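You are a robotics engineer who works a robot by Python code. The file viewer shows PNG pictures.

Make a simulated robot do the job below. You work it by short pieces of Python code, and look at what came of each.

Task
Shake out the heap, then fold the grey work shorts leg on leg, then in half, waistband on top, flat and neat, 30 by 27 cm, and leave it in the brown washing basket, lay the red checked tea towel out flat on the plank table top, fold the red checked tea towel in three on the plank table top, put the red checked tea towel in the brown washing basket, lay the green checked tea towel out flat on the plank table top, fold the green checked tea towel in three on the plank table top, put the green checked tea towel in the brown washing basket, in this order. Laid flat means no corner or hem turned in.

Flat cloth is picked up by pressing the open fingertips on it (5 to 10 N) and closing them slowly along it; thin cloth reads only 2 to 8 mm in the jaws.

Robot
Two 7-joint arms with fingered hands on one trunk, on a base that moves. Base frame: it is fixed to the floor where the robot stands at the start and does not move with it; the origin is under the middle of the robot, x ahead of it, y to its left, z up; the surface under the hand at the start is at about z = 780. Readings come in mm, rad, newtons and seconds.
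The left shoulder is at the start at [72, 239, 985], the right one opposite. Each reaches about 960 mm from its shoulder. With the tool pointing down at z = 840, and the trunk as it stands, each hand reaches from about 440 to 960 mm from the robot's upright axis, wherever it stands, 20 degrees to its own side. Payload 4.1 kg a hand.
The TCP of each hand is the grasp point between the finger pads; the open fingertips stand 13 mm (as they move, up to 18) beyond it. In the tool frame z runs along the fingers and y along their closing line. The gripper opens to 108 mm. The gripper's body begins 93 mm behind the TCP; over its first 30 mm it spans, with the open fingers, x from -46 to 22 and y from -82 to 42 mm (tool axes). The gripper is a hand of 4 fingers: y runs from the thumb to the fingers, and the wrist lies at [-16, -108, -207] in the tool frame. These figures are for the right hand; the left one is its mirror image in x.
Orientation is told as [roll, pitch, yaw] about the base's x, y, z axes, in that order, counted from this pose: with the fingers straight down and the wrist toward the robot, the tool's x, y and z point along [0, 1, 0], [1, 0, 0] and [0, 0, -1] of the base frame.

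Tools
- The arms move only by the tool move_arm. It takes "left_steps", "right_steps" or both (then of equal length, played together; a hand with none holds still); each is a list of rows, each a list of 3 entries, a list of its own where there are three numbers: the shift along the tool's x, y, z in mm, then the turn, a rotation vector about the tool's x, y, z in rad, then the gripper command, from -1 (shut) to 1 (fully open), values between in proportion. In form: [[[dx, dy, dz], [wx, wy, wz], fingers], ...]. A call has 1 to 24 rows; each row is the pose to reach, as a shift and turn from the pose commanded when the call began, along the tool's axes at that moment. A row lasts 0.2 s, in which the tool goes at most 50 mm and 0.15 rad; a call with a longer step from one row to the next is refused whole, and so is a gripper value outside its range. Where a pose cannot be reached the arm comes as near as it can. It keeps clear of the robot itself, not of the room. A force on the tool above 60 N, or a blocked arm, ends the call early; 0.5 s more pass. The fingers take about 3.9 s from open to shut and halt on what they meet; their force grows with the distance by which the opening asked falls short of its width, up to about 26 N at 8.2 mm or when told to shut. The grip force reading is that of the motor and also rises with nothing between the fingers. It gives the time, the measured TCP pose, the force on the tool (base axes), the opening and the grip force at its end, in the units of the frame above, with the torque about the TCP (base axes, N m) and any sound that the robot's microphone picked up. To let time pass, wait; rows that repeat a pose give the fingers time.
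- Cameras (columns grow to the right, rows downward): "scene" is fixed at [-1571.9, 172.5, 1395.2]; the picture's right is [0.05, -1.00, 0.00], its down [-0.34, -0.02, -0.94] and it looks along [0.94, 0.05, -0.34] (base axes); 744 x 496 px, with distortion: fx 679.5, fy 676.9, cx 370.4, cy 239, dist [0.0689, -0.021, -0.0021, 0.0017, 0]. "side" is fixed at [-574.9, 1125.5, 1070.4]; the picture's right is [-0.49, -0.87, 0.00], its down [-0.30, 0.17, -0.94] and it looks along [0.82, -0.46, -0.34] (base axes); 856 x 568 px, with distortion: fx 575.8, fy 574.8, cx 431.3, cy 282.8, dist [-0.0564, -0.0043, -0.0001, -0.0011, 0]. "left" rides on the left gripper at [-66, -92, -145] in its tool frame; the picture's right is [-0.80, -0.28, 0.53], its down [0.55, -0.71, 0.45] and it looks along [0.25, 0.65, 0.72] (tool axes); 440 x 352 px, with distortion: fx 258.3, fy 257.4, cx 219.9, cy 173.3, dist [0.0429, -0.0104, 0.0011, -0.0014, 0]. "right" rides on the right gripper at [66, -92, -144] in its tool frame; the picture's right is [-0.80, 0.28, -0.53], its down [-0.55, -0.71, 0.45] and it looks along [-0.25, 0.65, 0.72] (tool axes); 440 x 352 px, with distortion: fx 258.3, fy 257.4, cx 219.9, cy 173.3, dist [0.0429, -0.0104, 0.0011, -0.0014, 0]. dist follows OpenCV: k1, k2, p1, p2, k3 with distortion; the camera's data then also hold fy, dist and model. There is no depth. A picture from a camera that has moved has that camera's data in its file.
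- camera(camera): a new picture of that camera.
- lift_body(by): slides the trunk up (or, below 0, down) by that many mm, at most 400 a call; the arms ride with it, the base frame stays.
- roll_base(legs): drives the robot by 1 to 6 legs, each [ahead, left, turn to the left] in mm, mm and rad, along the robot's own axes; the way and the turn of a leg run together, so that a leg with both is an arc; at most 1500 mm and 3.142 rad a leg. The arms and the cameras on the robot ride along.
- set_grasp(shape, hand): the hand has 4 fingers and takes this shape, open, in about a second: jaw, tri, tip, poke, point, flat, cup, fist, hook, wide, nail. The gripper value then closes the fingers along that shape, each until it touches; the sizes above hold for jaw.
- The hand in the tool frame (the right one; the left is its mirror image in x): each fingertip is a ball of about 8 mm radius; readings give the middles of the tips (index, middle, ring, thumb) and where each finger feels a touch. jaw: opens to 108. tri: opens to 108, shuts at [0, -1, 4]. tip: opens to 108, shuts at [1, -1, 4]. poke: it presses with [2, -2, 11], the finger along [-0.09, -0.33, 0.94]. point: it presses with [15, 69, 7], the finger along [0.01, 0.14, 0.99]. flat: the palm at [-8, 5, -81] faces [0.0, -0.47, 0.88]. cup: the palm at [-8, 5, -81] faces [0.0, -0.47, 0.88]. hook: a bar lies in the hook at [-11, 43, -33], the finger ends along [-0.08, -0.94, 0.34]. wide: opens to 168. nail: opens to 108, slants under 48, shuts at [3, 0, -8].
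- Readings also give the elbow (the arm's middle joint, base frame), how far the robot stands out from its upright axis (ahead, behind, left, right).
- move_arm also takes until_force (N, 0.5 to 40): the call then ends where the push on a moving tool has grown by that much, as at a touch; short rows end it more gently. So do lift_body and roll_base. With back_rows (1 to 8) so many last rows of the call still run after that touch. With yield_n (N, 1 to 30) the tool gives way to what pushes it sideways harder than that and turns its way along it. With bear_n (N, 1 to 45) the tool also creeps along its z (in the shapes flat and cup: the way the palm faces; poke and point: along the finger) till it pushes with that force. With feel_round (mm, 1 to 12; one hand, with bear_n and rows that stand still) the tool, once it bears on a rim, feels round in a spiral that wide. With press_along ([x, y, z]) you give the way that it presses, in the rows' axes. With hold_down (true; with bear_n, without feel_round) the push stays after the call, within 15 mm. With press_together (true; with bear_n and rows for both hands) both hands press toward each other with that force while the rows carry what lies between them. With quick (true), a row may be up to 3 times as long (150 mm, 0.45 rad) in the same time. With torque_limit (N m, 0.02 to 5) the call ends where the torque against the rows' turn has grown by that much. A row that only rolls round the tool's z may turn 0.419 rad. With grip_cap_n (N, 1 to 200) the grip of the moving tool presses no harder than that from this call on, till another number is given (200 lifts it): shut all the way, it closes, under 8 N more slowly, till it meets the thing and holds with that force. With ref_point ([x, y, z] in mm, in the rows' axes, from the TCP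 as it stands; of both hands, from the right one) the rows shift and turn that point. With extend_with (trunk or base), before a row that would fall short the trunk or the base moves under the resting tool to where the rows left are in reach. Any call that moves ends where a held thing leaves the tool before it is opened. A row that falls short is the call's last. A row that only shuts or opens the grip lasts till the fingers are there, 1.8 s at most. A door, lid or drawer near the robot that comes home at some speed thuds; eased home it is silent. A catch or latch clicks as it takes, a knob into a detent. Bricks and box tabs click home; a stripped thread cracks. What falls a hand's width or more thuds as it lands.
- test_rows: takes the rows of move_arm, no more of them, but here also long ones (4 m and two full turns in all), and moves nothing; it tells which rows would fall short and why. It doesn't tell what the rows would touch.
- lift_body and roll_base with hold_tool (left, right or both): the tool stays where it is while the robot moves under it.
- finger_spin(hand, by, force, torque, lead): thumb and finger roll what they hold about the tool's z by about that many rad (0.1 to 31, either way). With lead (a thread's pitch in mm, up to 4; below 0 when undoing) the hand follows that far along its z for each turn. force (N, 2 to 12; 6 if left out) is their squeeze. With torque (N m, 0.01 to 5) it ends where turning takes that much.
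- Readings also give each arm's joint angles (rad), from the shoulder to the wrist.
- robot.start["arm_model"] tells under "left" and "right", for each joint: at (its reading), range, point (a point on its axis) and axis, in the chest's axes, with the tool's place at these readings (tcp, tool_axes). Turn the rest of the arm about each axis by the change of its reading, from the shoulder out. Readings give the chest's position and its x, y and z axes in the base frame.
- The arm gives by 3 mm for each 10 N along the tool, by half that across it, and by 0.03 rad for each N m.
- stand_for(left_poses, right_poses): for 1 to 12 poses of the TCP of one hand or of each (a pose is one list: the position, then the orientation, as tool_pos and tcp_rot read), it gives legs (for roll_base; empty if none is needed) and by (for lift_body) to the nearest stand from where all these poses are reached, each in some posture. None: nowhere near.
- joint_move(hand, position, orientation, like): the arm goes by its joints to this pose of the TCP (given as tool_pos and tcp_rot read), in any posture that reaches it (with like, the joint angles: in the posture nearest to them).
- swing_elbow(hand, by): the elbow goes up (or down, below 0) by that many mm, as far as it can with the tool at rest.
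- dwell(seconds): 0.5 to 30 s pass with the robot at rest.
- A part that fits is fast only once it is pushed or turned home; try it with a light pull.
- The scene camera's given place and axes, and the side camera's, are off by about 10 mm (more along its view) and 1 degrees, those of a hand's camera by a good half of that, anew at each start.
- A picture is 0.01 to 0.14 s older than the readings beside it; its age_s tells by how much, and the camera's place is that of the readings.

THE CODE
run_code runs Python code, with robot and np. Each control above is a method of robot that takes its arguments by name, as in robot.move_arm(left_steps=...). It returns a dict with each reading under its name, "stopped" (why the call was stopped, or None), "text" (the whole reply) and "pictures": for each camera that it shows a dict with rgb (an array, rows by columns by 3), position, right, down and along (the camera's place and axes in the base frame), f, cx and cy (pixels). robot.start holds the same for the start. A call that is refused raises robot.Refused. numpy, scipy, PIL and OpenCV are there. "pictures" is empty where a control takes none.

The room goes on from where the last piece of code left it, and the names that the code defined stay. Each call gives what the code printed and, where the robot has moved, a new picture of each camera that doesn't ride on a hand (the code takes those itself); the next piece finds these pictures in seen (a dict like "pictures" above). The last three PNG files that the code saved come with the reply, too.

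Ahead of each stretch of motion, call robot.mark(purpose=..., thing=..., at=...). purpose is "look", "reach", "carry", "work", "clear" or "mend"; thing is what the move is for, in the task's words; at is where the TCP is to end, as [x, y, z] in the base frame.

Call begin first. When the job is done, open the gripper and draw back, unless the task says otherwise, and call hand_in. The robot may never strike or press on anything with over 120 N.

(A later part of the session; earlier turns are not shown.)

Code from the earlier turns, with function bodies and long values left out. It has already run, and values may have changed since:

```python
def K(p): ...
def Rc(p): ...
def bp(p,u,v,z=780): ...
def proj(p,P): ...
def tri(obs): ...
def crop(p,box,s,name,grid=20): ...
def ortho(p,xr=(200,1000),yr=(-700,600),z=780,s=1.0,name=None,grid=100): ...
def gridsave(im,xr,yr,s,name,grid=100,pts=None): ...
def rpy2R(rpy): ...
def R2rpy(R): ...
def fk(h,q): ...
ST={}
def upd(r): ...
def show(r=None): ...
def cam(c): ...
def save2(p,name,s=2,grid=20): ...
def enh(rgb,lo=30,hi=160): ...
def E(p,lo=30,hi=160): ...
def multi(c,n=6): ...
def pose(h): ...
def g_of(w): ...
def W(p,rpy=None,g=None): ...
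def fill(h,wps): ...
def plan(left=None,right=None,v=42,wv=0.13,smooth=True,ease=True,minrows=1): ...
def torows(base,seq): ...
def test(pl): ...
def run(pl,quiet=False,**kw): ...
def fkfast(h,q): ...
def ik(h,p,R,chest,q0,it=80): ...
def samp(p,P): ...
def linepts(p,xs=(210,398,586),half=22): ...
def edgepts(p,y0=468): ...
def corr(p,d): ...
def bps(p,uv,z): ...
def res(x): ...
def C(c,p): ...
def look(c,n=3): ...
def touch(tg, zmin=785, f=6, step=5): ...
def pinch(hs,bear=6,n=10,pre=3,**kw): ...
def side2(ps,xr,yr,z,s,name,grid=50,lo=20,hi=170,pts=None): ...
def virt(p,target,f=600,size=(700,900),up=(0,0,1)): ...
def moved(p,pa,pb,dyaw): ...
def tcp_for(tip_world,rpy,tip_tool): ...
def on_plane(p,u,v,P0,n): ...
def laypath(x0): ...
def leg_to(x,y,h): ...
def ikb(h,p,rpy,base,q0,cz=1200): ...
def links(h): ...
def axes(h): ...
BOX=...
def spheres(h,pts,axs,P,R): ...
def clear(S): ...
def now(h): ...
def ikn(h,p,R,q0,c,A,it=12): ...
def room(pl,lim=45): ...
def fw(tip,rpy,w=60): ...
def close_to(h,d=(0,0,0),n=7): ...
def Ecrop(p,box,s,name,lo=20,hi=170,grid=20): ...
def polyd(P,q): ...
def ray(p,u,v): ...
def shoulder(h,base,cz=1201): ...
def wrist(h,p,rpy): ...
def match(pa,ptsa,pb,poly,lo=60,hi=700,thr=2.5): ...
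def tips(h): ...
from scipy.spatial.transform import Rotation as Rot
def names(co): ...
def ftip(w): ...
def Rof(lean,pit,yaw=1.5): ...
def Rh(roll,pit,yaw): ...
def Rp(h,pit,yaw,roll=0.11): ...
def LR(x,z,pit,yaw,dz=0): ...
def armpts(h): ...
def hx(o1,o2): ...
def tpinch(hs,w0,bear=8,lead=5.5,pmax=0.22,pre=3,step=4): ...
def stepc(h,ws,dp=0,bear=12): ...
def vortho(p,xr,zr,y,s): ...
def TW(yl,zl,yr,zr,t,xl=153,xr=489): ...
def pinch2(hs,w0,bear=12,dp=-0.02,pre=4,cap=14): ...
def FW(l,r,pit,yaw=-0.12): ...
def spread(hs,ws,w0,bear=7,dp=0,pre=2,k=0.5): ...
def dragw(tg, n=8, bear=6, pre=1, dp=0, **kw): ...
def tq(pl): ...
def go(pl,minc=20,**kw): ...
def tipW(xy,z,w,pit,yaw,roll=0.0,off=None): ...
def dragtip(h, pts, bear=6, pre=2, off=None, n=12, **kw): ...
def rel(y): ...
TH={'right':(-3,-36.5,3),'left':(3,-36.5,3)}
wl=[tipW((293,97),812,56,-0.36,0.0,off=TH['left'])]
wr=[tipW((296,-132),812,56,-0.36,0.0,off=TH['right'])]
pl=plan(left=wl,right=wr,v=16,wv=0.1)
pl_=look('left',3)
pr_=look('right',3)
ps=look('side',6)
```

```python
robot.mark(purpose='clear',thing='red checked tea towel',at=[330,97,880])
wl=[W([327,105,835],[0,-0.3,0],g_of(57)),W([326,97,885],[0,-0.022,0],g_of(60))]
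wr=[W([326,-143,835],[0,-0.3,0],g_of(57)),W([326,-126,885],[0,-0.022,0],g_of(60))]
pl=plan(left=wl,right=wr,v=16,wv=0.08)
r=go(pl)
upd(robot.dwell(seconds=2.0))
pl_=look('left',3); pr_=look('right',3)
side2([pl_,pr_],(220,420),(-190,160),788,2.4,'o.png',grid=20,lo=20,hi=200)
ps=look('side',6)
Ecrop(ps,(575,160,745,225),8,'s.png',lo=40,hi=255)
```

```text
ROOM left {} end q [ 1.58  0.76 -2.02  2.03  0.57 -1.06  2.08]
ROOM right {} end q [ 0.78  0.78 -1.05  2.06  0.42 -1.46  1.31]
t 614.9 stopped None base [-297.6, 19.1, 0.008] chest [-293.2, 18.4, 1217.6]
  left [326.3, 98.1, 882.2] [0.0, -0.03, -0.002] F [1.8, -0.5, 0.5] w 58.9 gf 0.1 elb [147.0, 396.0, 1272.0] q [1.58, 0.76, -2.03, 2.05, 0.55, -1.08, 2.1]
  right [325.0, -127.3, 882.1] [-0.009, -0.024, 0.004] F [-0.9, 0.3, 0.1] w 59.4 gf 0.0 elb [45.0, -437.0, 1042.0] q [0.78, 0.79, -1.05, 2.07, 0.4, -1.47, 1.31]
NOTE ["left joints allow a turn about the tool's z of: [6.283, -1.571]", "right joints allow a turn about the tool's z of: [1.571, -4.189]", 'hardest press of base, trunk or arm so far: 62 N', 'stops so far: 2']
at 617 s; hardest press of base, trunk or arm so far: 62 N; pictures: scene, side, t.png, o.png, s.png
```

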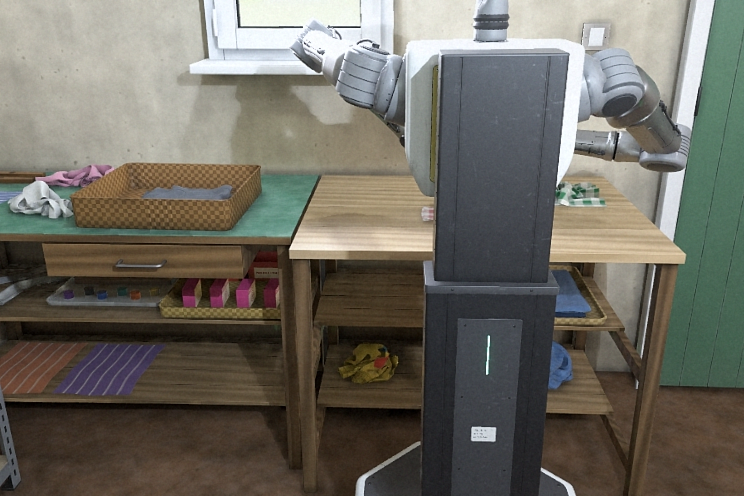

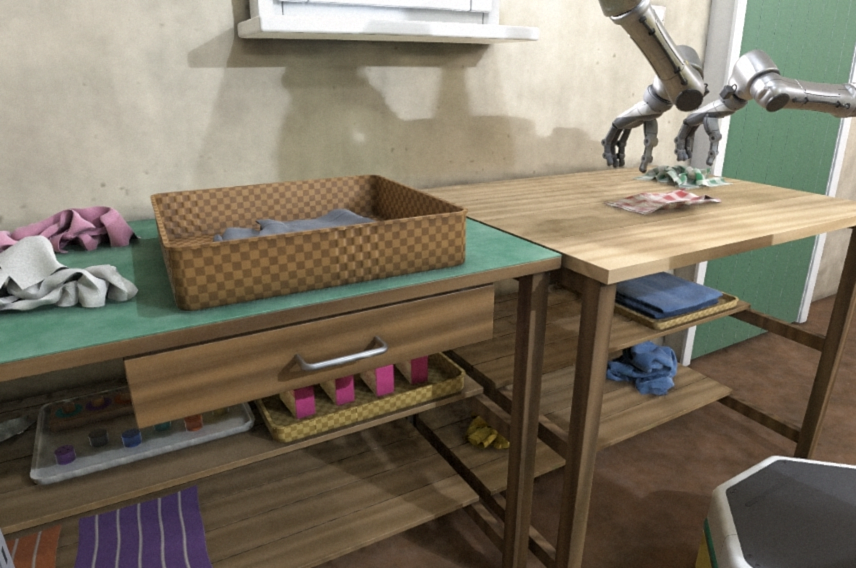

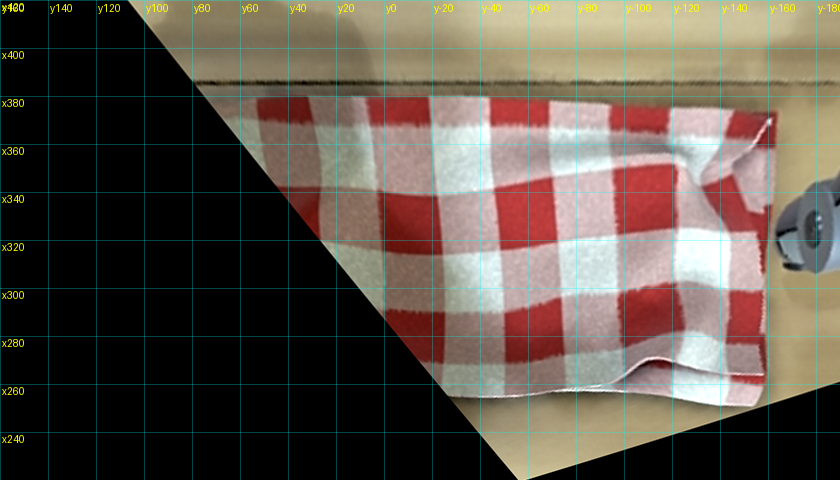

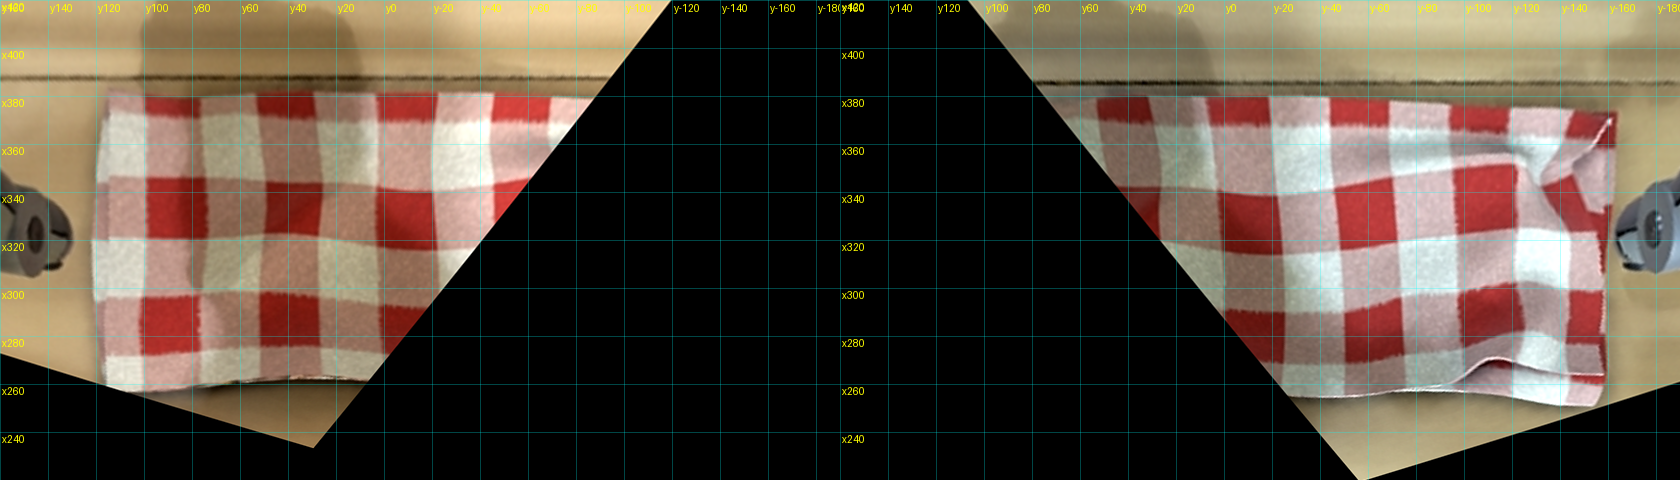

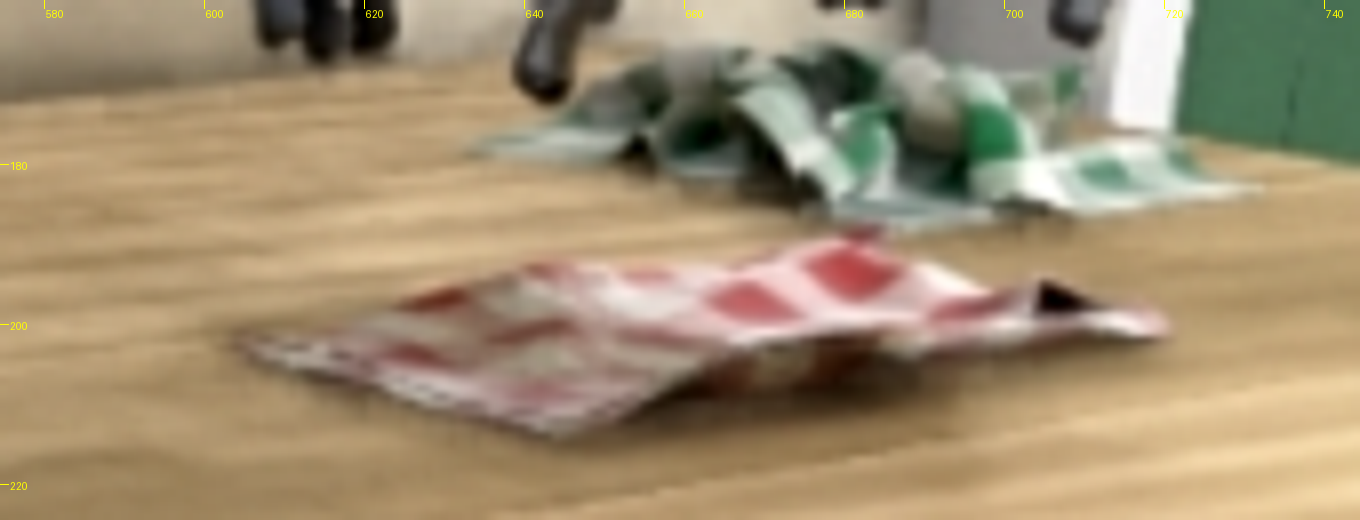

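```python
print(BOX)
def hypo(base,paths,cz=1217,lim=70):
    # paths {h:[(p,R)]} starting from the present joint angles, with the robot standing at base
    Z=Rot.from_euler('z',base[2]).as_matrix();c=np.r_[np.array(base[:2]),0]+Z@np.array([4.3,0,cz]);out={}
    for h,s in paths.items():
        q=np.array(ST[h+'_joint angles']);best={};ey=[];err=0
        for i,(p,R) in enumerate(s):
            q=ikn(h,p,R,q,c,Z);f=fkfast(h,q);pts,axs=f[2],f[3]
            P=pts@Z.T+c;ey.append(P[3]);
            for k,v in clear(spheres(h,P,axs@Z.T,p,R)).items():
                if v[0]<best.get(k,(1e9,))[0]: best[k]=(*v,i)
        ey=np.array(ey)
        print(base,h,{k:v for k,v in best.items() if v[0]<lim},'elbow y',ey[:,1].min().round(),ey[:,1].max().round(),'q',q.round(2))
def lin(ws,n=6):
    out=[]
    for a,b in zip(ws[:-1],ws[1:]):
        for t in np.linspace(0,1,n,endpoint=False): out.append((np.array(a[0])*(1-t)+np.array(b[0])*t,Rh(0,a[1]*(1-t)+b[1]*t,0)))
    out.append((np.array(ws[-1][0],float),Rh(0,ws[-1][1],0)));return out
for by in (680,720,760,800):
    d=by-19
    hypo((-298,by,0),{'left':lin([((330,90+d,975),0),((370,957,975),0),((370,957,900),0),((440,957,830),0)]),'right':lin([((330,-132+d,975),0),((370,735,975),0),((370,735,900),0),((440,735,830),0)])})
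print([j['range'] for j in robot.start['arm_model']['right']['joints']] if 'joints' in robot.start['arm_model']['right'] else robot.start['arm_model']['right'].keys())
```

```text
{'sill': ((572, 186, 1151), (800, 900, 1187)), 'window': ((715, 200, 1187), (800, 900, 2200)), 'wall': ((772, -2000, 0), (900, 2000, 2500)), 'table': ((20, -530, 740), (780, 467, 783)), 'bench': ((115, 475, 740), (780, 2000, 783)), 'bk_near': ((165, 628, 780), (195, 1082, 875)), 'bk_far': ((530, 628, 780), (552, 1082, 875)), 'bk_right': ((165, 625, 780), (552, 648, 875)), 'bk_left': ((165, 1062, 780), (552, 1082, 875)), 'shelf': ((-1000, 1303, 0), (88, 1800, 2200))}
(-298, 680, 0) left {'bk_left': (69, 'palm', 18), 'shelf': (35, 'elbow', 6)} elbow y 1055.0 1180.0 q [ 1.41  0.96 -2.06  1.59  0.59 -0.55  1.73]
(-298, 680, 0) right {'bk_right': (54, 'palm', 18)} elbow y 219.0 442.0 q [ 1.08  0.24 -1.23  1.26  0.47 -1.25  1.33]
(-298, 720, 0) left {'bk_left': (69, 'palm', 18), 'shelf': (15, 'elbow', 6)} elbow y 1095.0 1200.0 q [ 1.43  0.9  -2.05  1.61  0.6  -0.61  1.77]
(-298, 720, 0) right {'bk_right': (54, 'palm', 18)} elbow y 259.0 445.0 q [ 1.04  0.33 -1.21  1.35  0.46 -1.26  1.3 ]
(-298, 760, 0) left {'bk_left': (69, 'palm', 18), 'shelf': (-2, 'elbow', 6)} elbow y 1135.0 1217.0 q [ 1.45  0.83 -2.05  1.61  0.62 -0.66  1.8 ]
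(-298, 760, 0) right {'bk_right': (54, 'palm', 18)} elbow y 299.0 451.0 q [ 1.    0.41 -1.18  1.42  0.46 -1.25  1.27]
(-298, 800, 0) left {'bk_left': (69, 'palm', 18), 'shelf': (-15, 'elbow', 6)} elbow y 1175.0 1230.0 q [ 1.47  0.76 -2.04  1.6   0.64 -0.71  1.83]
(-298, 800, 0) right {'bk_right': (54, 'palm', 18)} elbow y 339.0 459.0 q [ 0.96  0.49 -1.14  1.48  0.46 -1.24  1.23]
dict_keys(['at', 'range', 'point', 'axis', 'slides', 'tcp', 'tool_axes'])
at 617 s; hardest press of base, trunk or arm so far: 62 N; pictures: none, as the robot has not moved
```

```python
for b in [(-298,640,0),(-298,600,0),(-298,620,0.15),(-298,560,0.2)]:
    Z=Rot.from_euler('z',b[2]).as_matrix()
    l0=np.r_[b[0],b[1],0]+Z@np.array([628,71,975]); r0=np.r_[b[0],b[1],0]+Z@np.array([628,-151,975])
    hypo(b,{'left':lin([(l0,0),((370,957,975),0),((370,957,900),0),((440,957,830),0)]),'right':lin([(r0,0),((370,735,975),0),((370,735,900),0),((440,735,830),0)])},lim=90)
print(np.round(robot.start['arm_model']['right']['range'],2))
```

```text
(-298, 640, 0) left {'bk_far': (83, 'palm', 18), 'bk_left': (69, 'palm', 18), 'shelf': (59, 'elbow', 7)} elbow y 1015.0 1157.0 q [ 1.4   1.01 -2.07  1.57  0.59 -0.48  1.69]
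(-298, 640, 0) right {'bk_far': (83, 'palm', 18), 'bk_right': (54, 'palm', 18)} elbow y 179.0 442.0 q [ 1.12  0.15 -1.26  1.15  0.49 -1.23  1.35]
(-298, 600, 0) left {'bk_far': (83, 'palm', 18), 'bk_left': (69, 'palm', 18), 'shelf': (87, 'elbow', 6)} elbow y 975.0 1131.0 q [ 1.38  1.06 -2.08  1.53  0.61 -0.41  1.63]
(-298, 600, 0) right {'bk_far': (83, 'palm', 18), 'bk_right': (54, 'palm', 18)} elbow y 139.0 445.0 q [ 1.17  0.04 -1.28  1.02  0.51 -1.2   1.36]
(-298, 620, 0.15) left {'bk_far': (83, 'palm', 18), 'bk_left': (69, 'palm', 18), 'shelf': (82, 'elbow', 8)} elbow y 1065.0 1135.0 q [ 1.45  0.81 -2.08  1.42  0.75 -0.42  1.55]
(-298, 620, 0.15) right {'bk_far': (83, 'palm', 18), 'bk_right': (54, 'palm', 18)} elbow y 237.0 422.0 q [ 1.05  0.31 -1.2   1.3   0.45 -1.32  1.41]
(-298, 560, 0.2) left {'bk_far': (83, 'palm', 18), 'bk_left': (69, 'palm', 18)} elbow y 1025.0 1089.0 q [ 1.47  0.78 -2.15  1.31  0.89 -0.29  1.39]
(-298, 560, 0.2) right {'bk_far': (83, 'palm', 18), 'bk_right': (54, 'palm', 18)} elbow y 205.0 418.0 q [ 1.09  0.23 -1.21  1.18  0.46 -1.32  1.45]
[[-1.15  2.97]
 [-0.4   2.57]
 [-2.57  2.57]
 [ 0.03  2.51]
 [-2.86  2.86]
 [-2.01  2.01]
 [-3.    3.  ]]
at 617 s; hardest press of base, trunk or arm so far: 62 N; pictures: none, as the robot has not moved
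```

```python
robot.mark(purpose='reach',thing='red checked tea towel',at=[334,91,795])
pl=plan(left=[W([334,91,815],[0,-0.022,0],g_of(60))],right=[W([329,-133,815],[0,-0.022,-0.02],g_of(60))],v=18)
r=go(pl,quiet=True)
r=touch({'left':None,'right':None},zmin=790,f=6,step=4)
r=pinch2(['left','right'],60,cap=18)
pl_=look('left',3); pr_=look('right',3)
save2(pl_,'l.png',2); save2(pr_,'r.png',2)
ps=look('side',6)
Ecrop(ps,(575,160,745,225),8,'s.png',lo=40,hi=255)
```

```text
ROOM left {} end q [ 1.46  0.67 -2.05  1.89  0.46 -1.03  2.12]
ROOM right {} end q [ 0.7   0.75 -1.1   1.94  0.3  -1.34  1.33]
NOTE ["left joints allow a turn about the tool's z of: [6.283, -1.571]", "right joints allow a turn about the tool's z of: [1.047, -4.189]", 'hardest press of base, trunk or arm so far: 62 N', 'stops so far: 2']
t 620.4 stopped stopped in row 7 (left hand): the force on the tool changed by as much as was asked; the commanded pose now lies on the row's line, as far along as the tool got base [-297.6, 19.1, 0.008] chest [-293.7, 18.4, 1217.4]
  left [334.0, 90.3, 796.3] [0.0, -0.017, -0.002] F [0.0, -2.2, 2.7] w 59.5 gf 0.0 elb [155.0, 376.0, 1203.0] q [1.43, 0.65, -2.05, 1.86, 0.44, -1.02, 2.12]
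  right [329.1, -133.1, 796.0] [-0.002, -0.017, -0.019] F [0.7, -1.0, 1.8] w 59.5 gf 0.1 elb [22.0, -428.0, 1003.0] q [0.68, 0.74, -1.11, 1.91, 0.27, -1.31, 1.33]
NOTE ["left joints allow a turn about the tool's z of: [6.283, -1.745]", "right joints allow a turn about the tool's z of: [0.873, -1.222]", 'hardest press of base, trunk or arm so far: 62 N', 'stops so far: 2', "stopped in row 7 (left hand): the force on the tool changed by as much as was asked; the commanded pose now lies on the row's line, as far along as the tool got"]
t 624.6 stopped None base [-297.6, 19.1, 0.008] chest [-295.8, 18.6, 1217.6]
  left [334.3, 90.2, 793.7] [-0.004, -0.042, -0.002] F [1.6, -2.3, 13.7] w 16.9 gf 18.5 elb [153.0, 377.0, 1195.0] q [1.41, 0.65, -2.04, 1.85, 0.4, -1.03, 2.14]
  right [330.4, -133.2, 793.6] [-0.002, -0.054, -0.021] F [0.7, 1.8, 11.1] w 17.3 gf 17.8 elb [18.0, -427.0, 997.0] q [0.66, 0.73, -1.11, 1.9, 0.22, -1.3, 1.34]
[[[-8.2, 15.4, 2.9], [9.1, 16.4, 2.7], [28.4, 14.7, 0.6], [-2.7, -6.4, -0.8]], [[8.3, 14.3, 2.7], [-9.0, 16.3, 2.6], [-26.3, 11.7, 0.2], [2.0, -4.9, -0.4]]]
at 625 s; hardest press of base, trunk or arm so far: 62 N; pictures: scene, side, l.png, r.png, s.png
```

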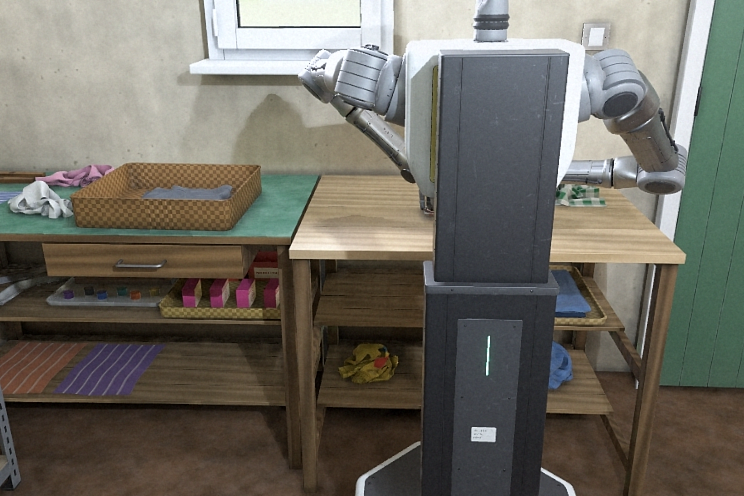

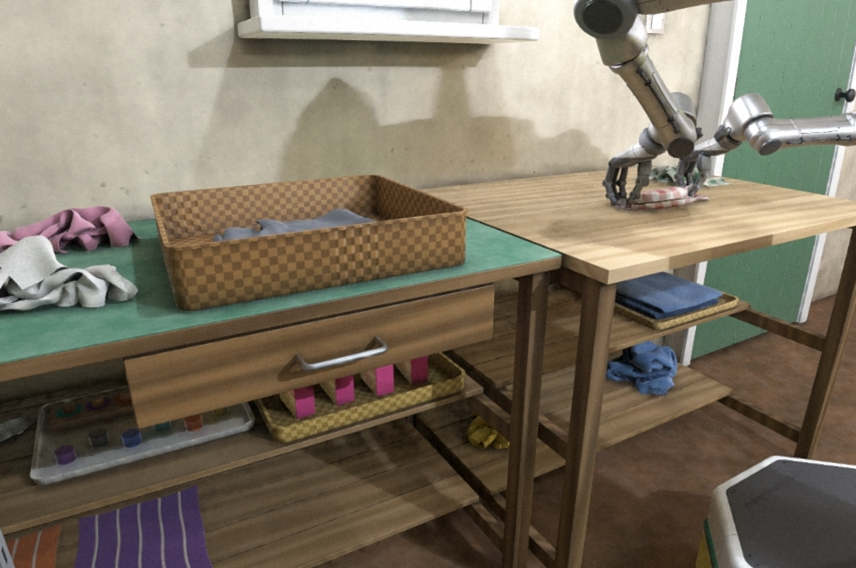

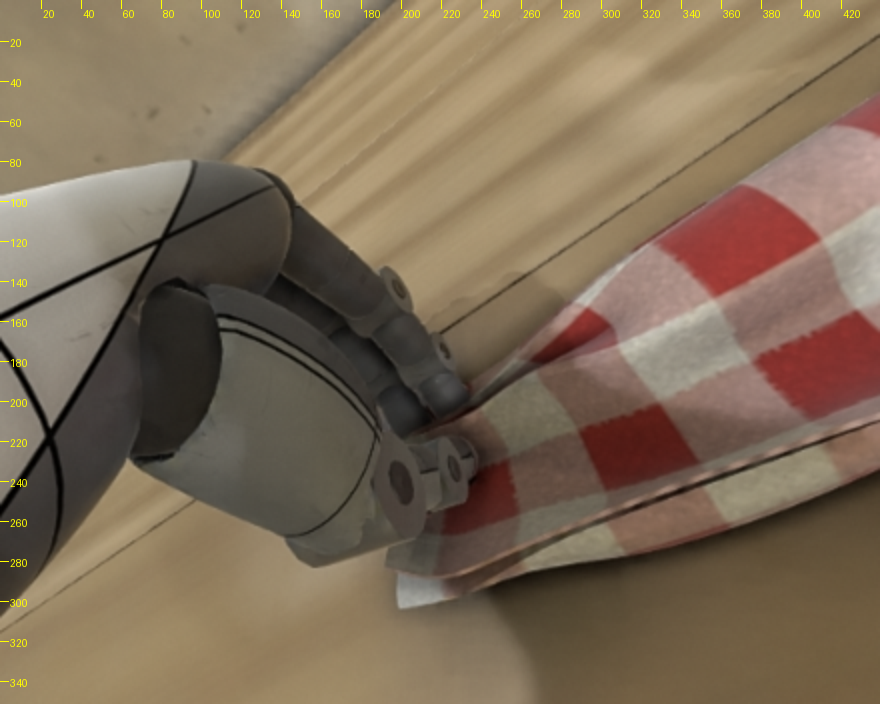

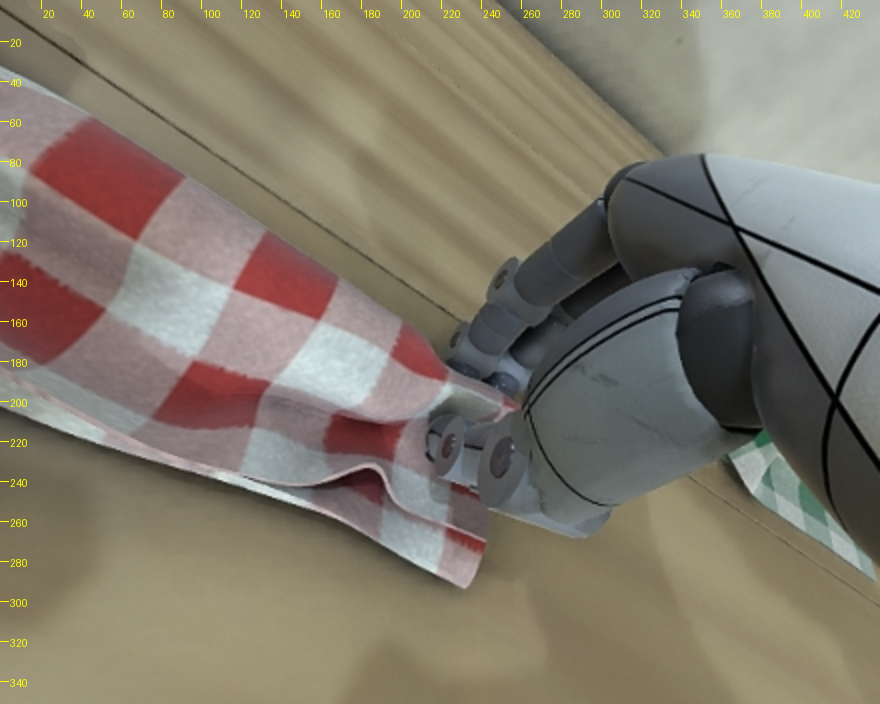

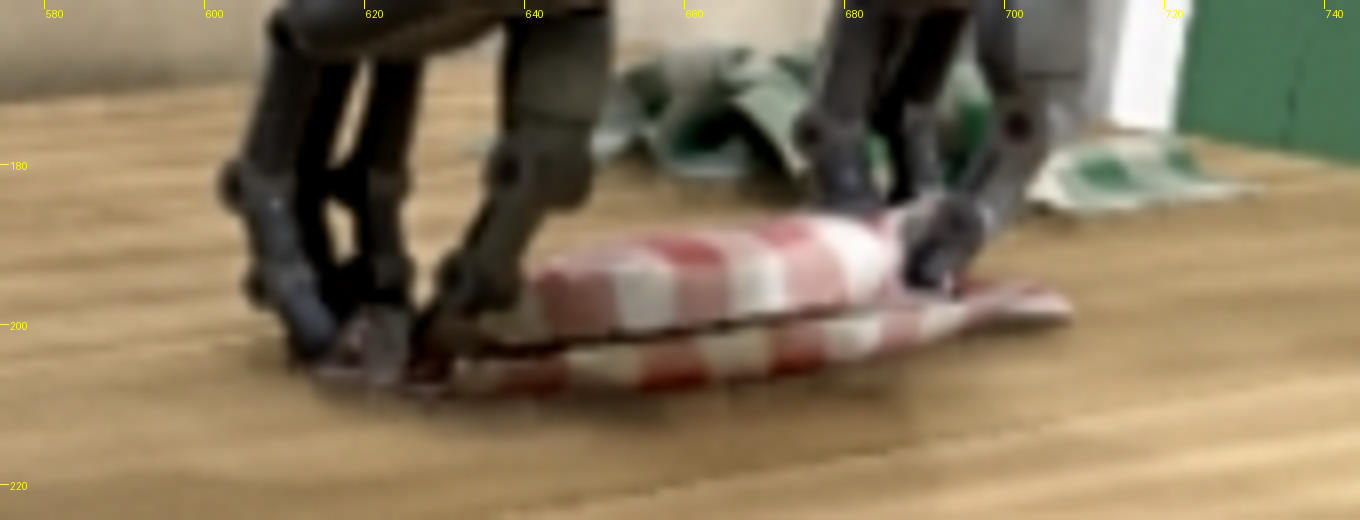

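```python
robot.mark(purpose='carry',thing='red checked tea towel',at=[330,90,880])
wl=[W([334,90,815],[0,-0.04,0],-1),W([330,90,880],[0,-0.03,0.0],-1)]
wr=[W([330,-133,815],[0,-0.04,-0.02],-1),W([329,-133,880],[0,-0.03,0.0],-1)]
pl=plan(left=wl,right=wr,v=10,wv=0.1)
r=go(pl)
pl_=look('left',3); pr_=look('right',3)
save2(pl_,'l.png',2); save2(pr_,'r.png',2)
ps=look('side',6)
Ecrop(ps,(575,130,745,225),8,'s.png',lo=40,hi=255)
```

```text
ROOM left {} end q [ 1.56  0.74 -2.01  2.    0.56 -1.07  2.08]
ROOM right {} end q [ 0.76  0.79 -1.04  2.04  0.41 -1.44  1.29]
t 627.3 stopped None base [-297.6, 19.1, 0.008] chest [-293.0, 18.3, 1218.5]
  left [330.0, 89.8, 874.9] [0.005, -0.03, 0.005] F [-1.2, -2.7, -1.2] w 12.2 gf 18.2 elb [151.0, 389.0, 1261.0] q [1.55, 0.74, -2.0, 2.01, 0.55, -1.09, 2.08]
  right [329.6, -133.6, 873.9] [0.002, -0.019, -0.005] F [-0.4, 0.6, -1.9] w 11.1 gf 18.1 elb [39.0, -439.0, 1036.0] q [0.75, 0.79, -1.03, 2.05, 0.4, -1.44, 1.3]
NOTE ["left joints allow a turn about the tool's z of: [6.283, -1.571]", "right joints allow a turn about the tool's z of: [1.571, -4.189]", 'hardest press of base, trunk or arm so far: 62 N', 'stops so far: 2']
at 627 s; hardest press of base, trunk or arm so far: 62 N; pictures: scene, side, l.png, r.png, s.png
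```

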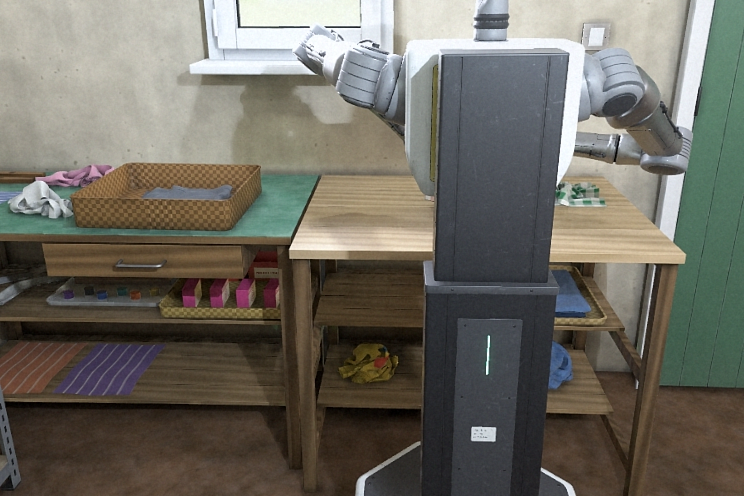

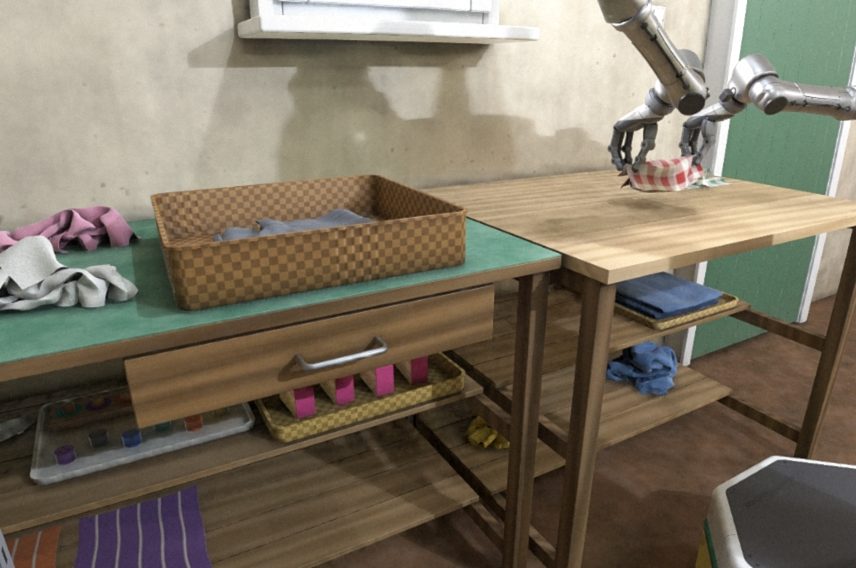

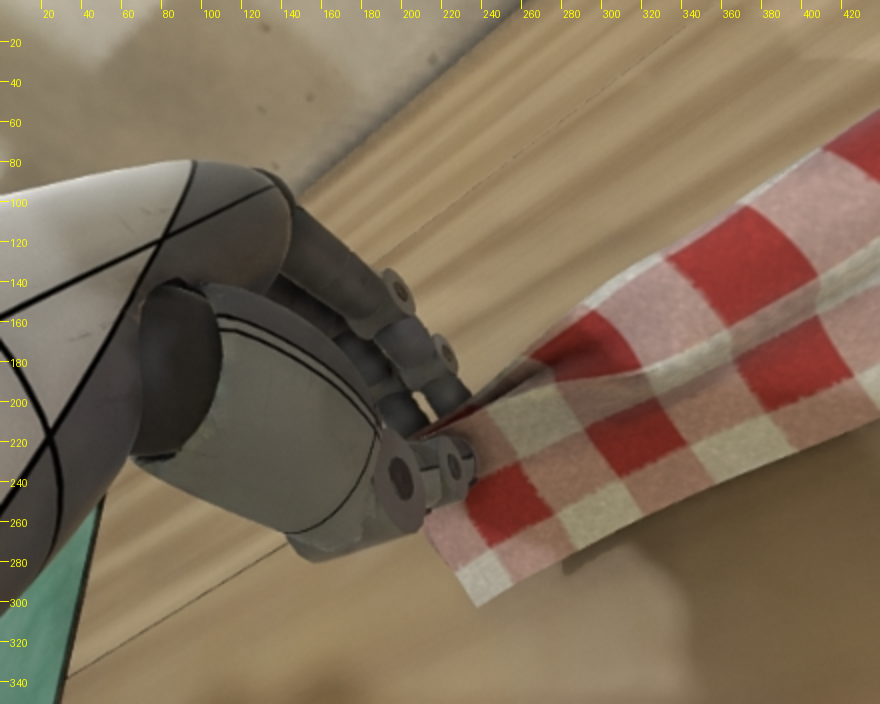

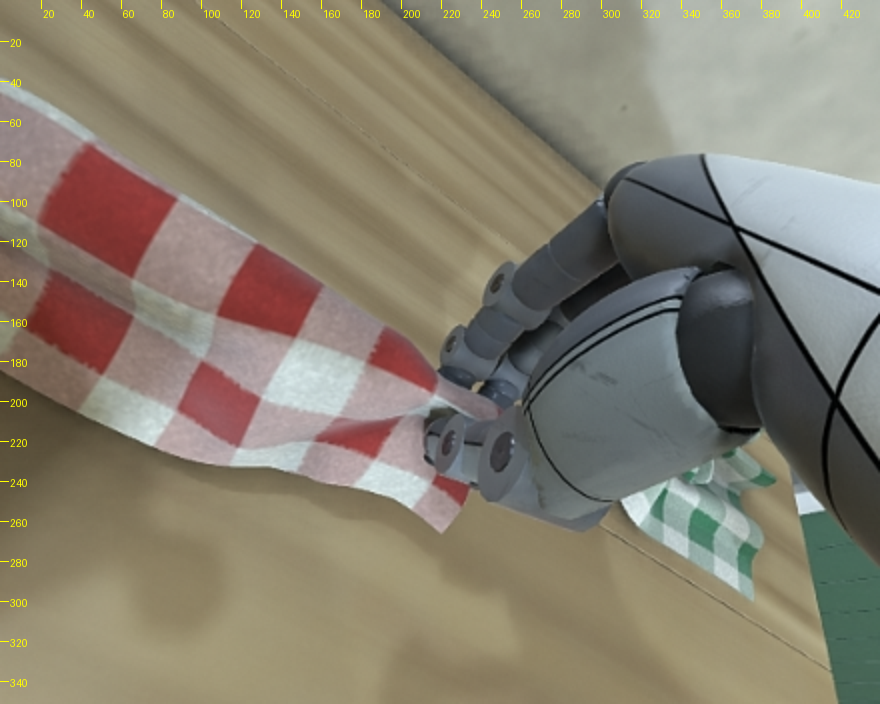

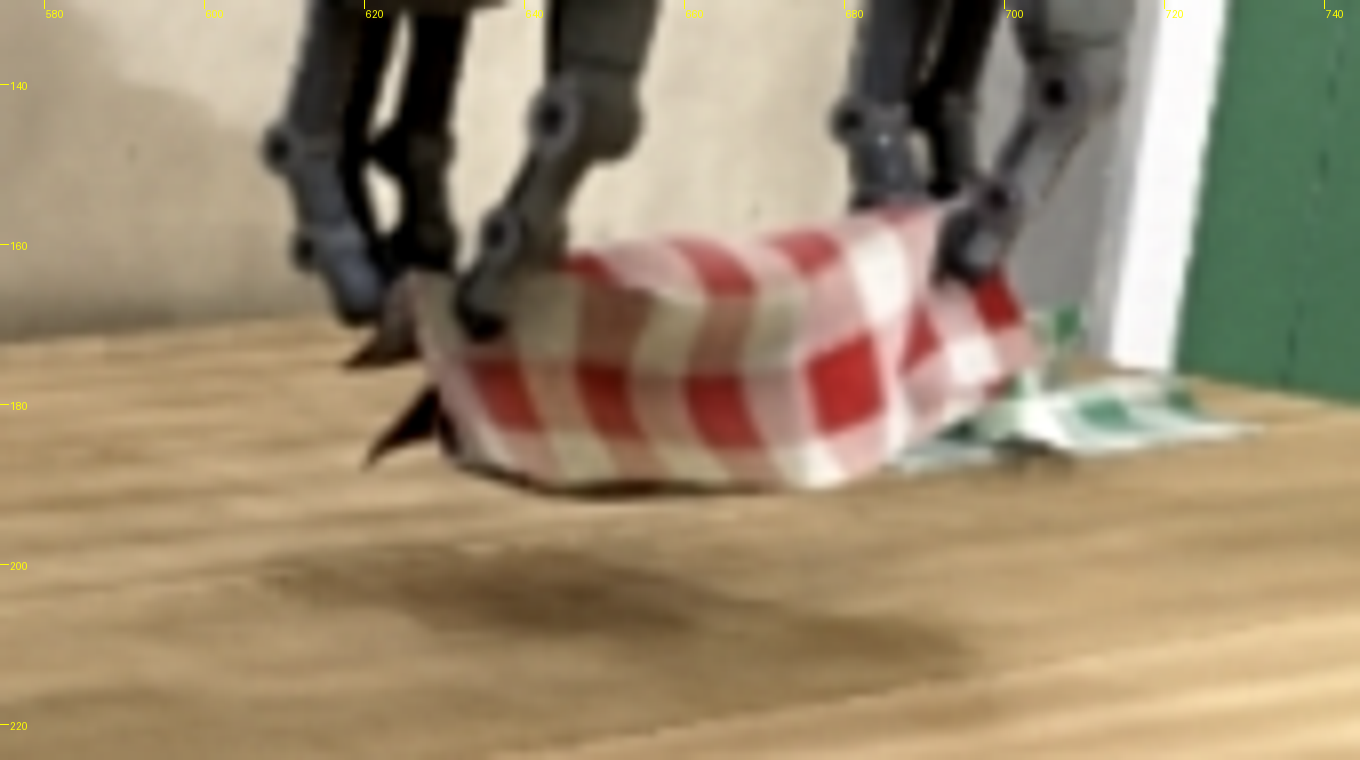

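```python
robot.mark(purpose='carry',thing='red checked tea towel',at=[330,90,975])
pl=plan(left=[W([330,90,980],[0,-0.03,0.0],-1)],right=[W([330,-133,980],[0,-0.03,0.0],-1)],v=22,wv=0.1)
r=go(pl,quiet=True)
leg=leg_to(-298,620,0.15);print(leg)
robot.mark(purpose='carry',thing='red checked tea towel',at=[312,784,980])
r=upd(robot.roll_base(legs=[leg]));show();print([l for l in r['text'].split('\n') if not l.startswith(('left_','right_'))])
ps=look('side',5);pc=look('scene',5);pl_=look('left',3); pr_=look('right',3)
save2(pl_,'l.png',2); save2(pr_,'r.png',2)
u,v=proj(ps,(pose('left')[0]+pose('right')[0])/2)[0]
Ecrop(ps,(int(u-130),int(v-40),int(u+130),int(v+110)),5,'s.png',lo=30,hi=255)
```

```text
ROOM left {} end q [ 1.74  0.84 -1.95  2.13  0.76 -1.09  1.99]
ROOM right {} end q [ 0.9   0.83 -0.93  2.16  0.6  -1.61  1.28]
NOTE ["left joints allow a turn about the tool's z of: [1.222, -1.571]", "right joints allow a turn about the tool's z of: [1.571, -4.189]", 'hardest press of base, trunk or arm so far: 62 N', 'stops so far: 2']
[47.1, 599.6, 0.142]
t 633.2 stopped None base [-298.3, 612.8, 0.142] chest [-290.9, 617.0, 1217.7]
  left [315.8, 775.0, 979.6] [0.002, -0.024, 0.14] F [0.3, -0.2, 0.0] w 12.1 gf 18.2 elb [76.0, 1054.0, 1343.0] q [1.76, 0.84, -1.96, 2.14, 0.78, -1.09, 1.99]
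  right [346.8, 554.0, 979.9] [0.0, -0.028, 0.143] F [0.1, -0.1, 0.6] w 11.2 gf 17.7 elb [131.0, 210.0, 1089.0] q [0.9, 0.84, -0.92, 2.17, 0.6, -1.61, 1.29]
['time_s: 633.2', 'trunk travel left (down, up): [-725.0, 215.0]', 'robot x, y, heading: [-298.3, 612.8, 0.142]', 'stands out: [680.0, 290.0, 460.0, 540.0]', 'chest position: [-290.9, 617.0, 1217.7]', 'chest axes: [[0.9897, 0.1428, -0.0045], [-0.1428, 0.9898, 0.0004], [0.0045, 0.0002, 1.0]]', 'hardest press of base, trunk or arm so far: 62 N', 'stops so far: 2']
at 633 s; hardest press of base, trunk or arm so far: 62 N; pictures: scene, side, l.png, r.png, s.png
```

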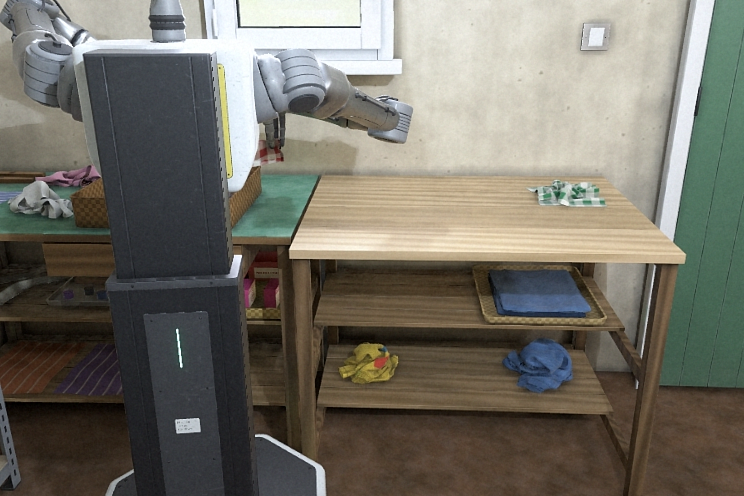

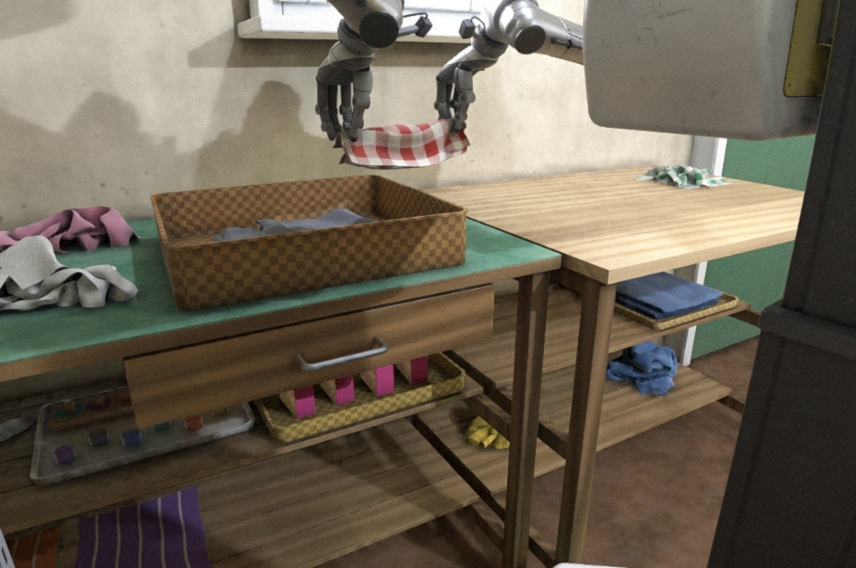

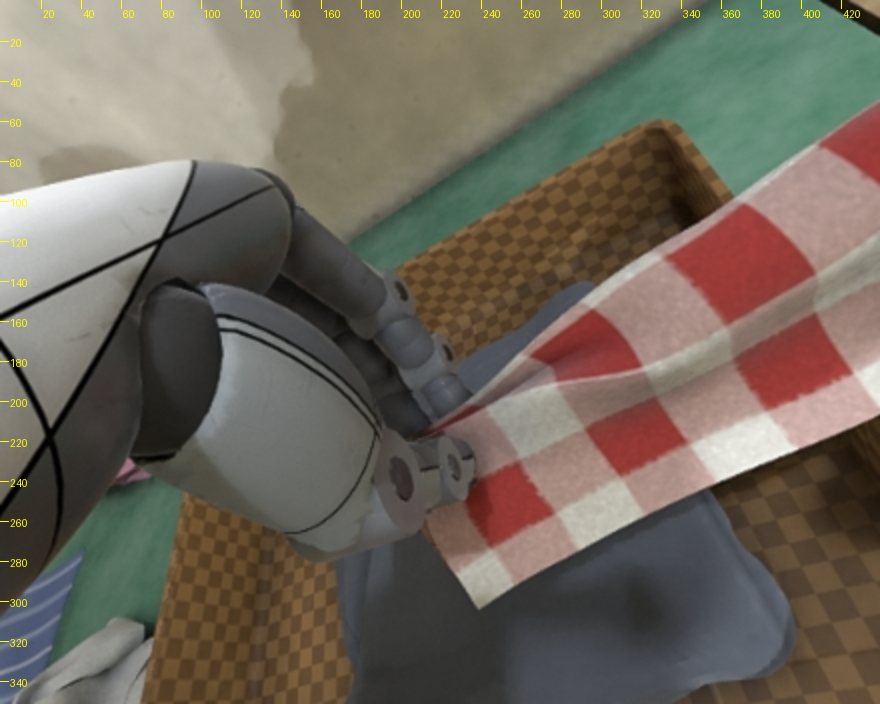

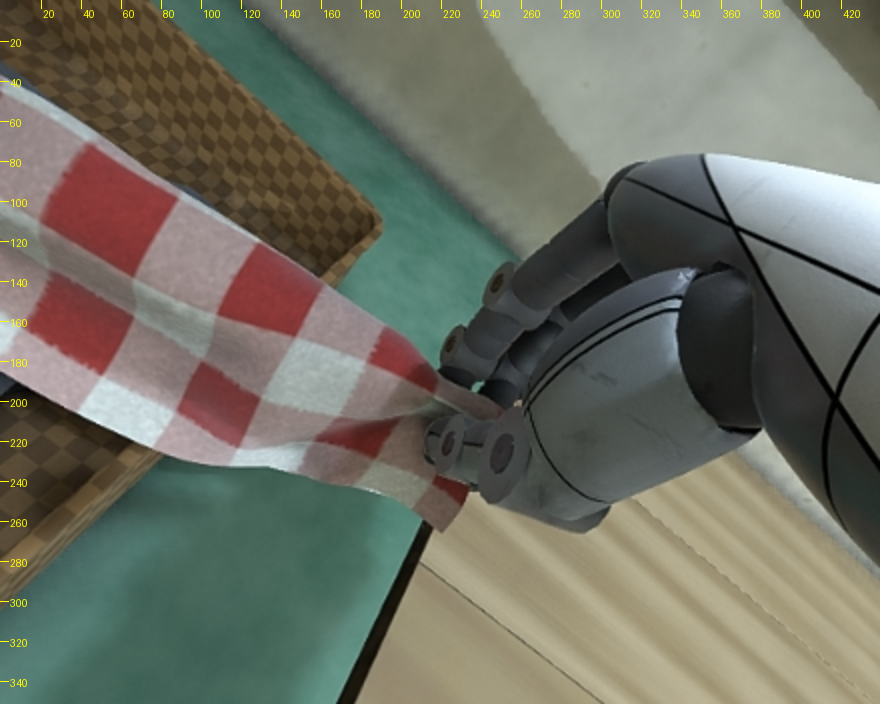

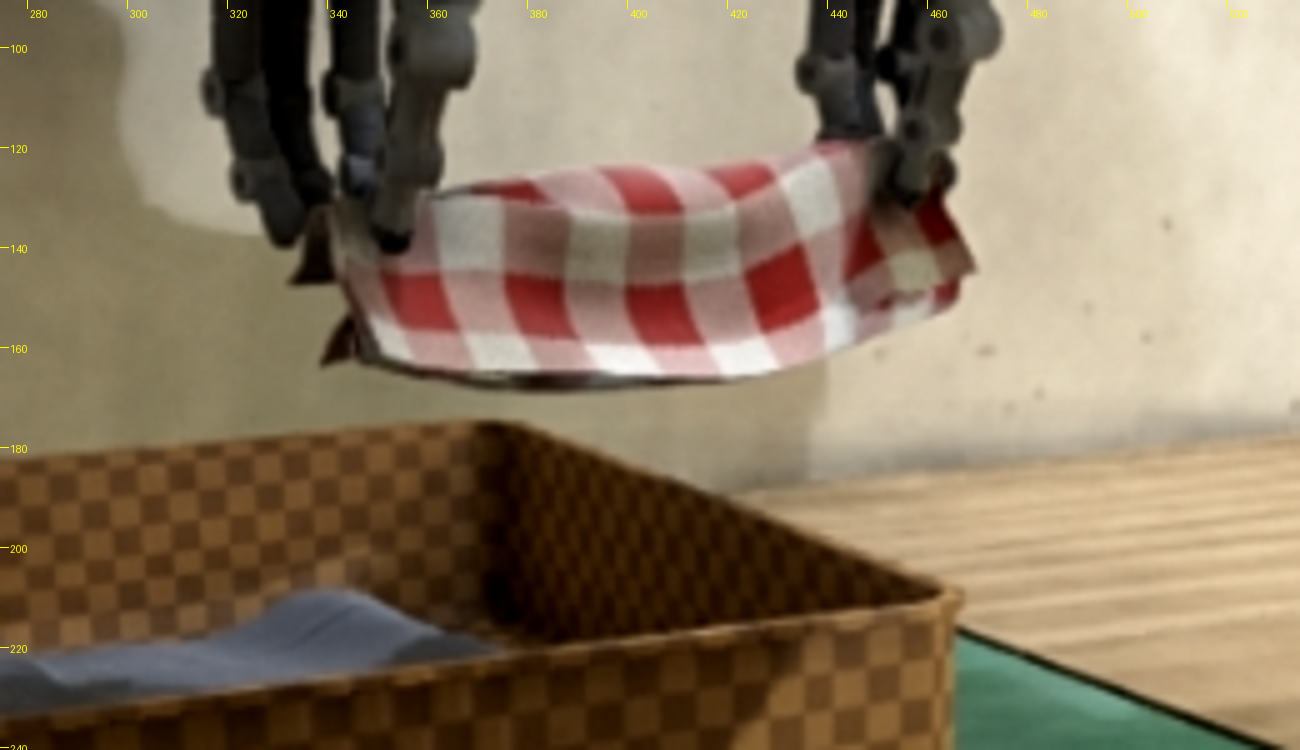

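```python
print(bp(pl_,333,60,872).round(),bp(pr_,191,111,872).round())
side2([pl_,pr_],(140,600),(560,1120),872,1.5,'o.png',grid=50,lo=10,hi=170)
side2([pl_],(180,560),(640,1080),808,2.2,'a.png',grid=20,lo=10,hi=150)
```

```text
[533. 635. 872.] [535. 635. 872.]
at 633 s; hardest press of base, trunk or arm so far: 62 N; pictures: o.png, t.png, a.png
```

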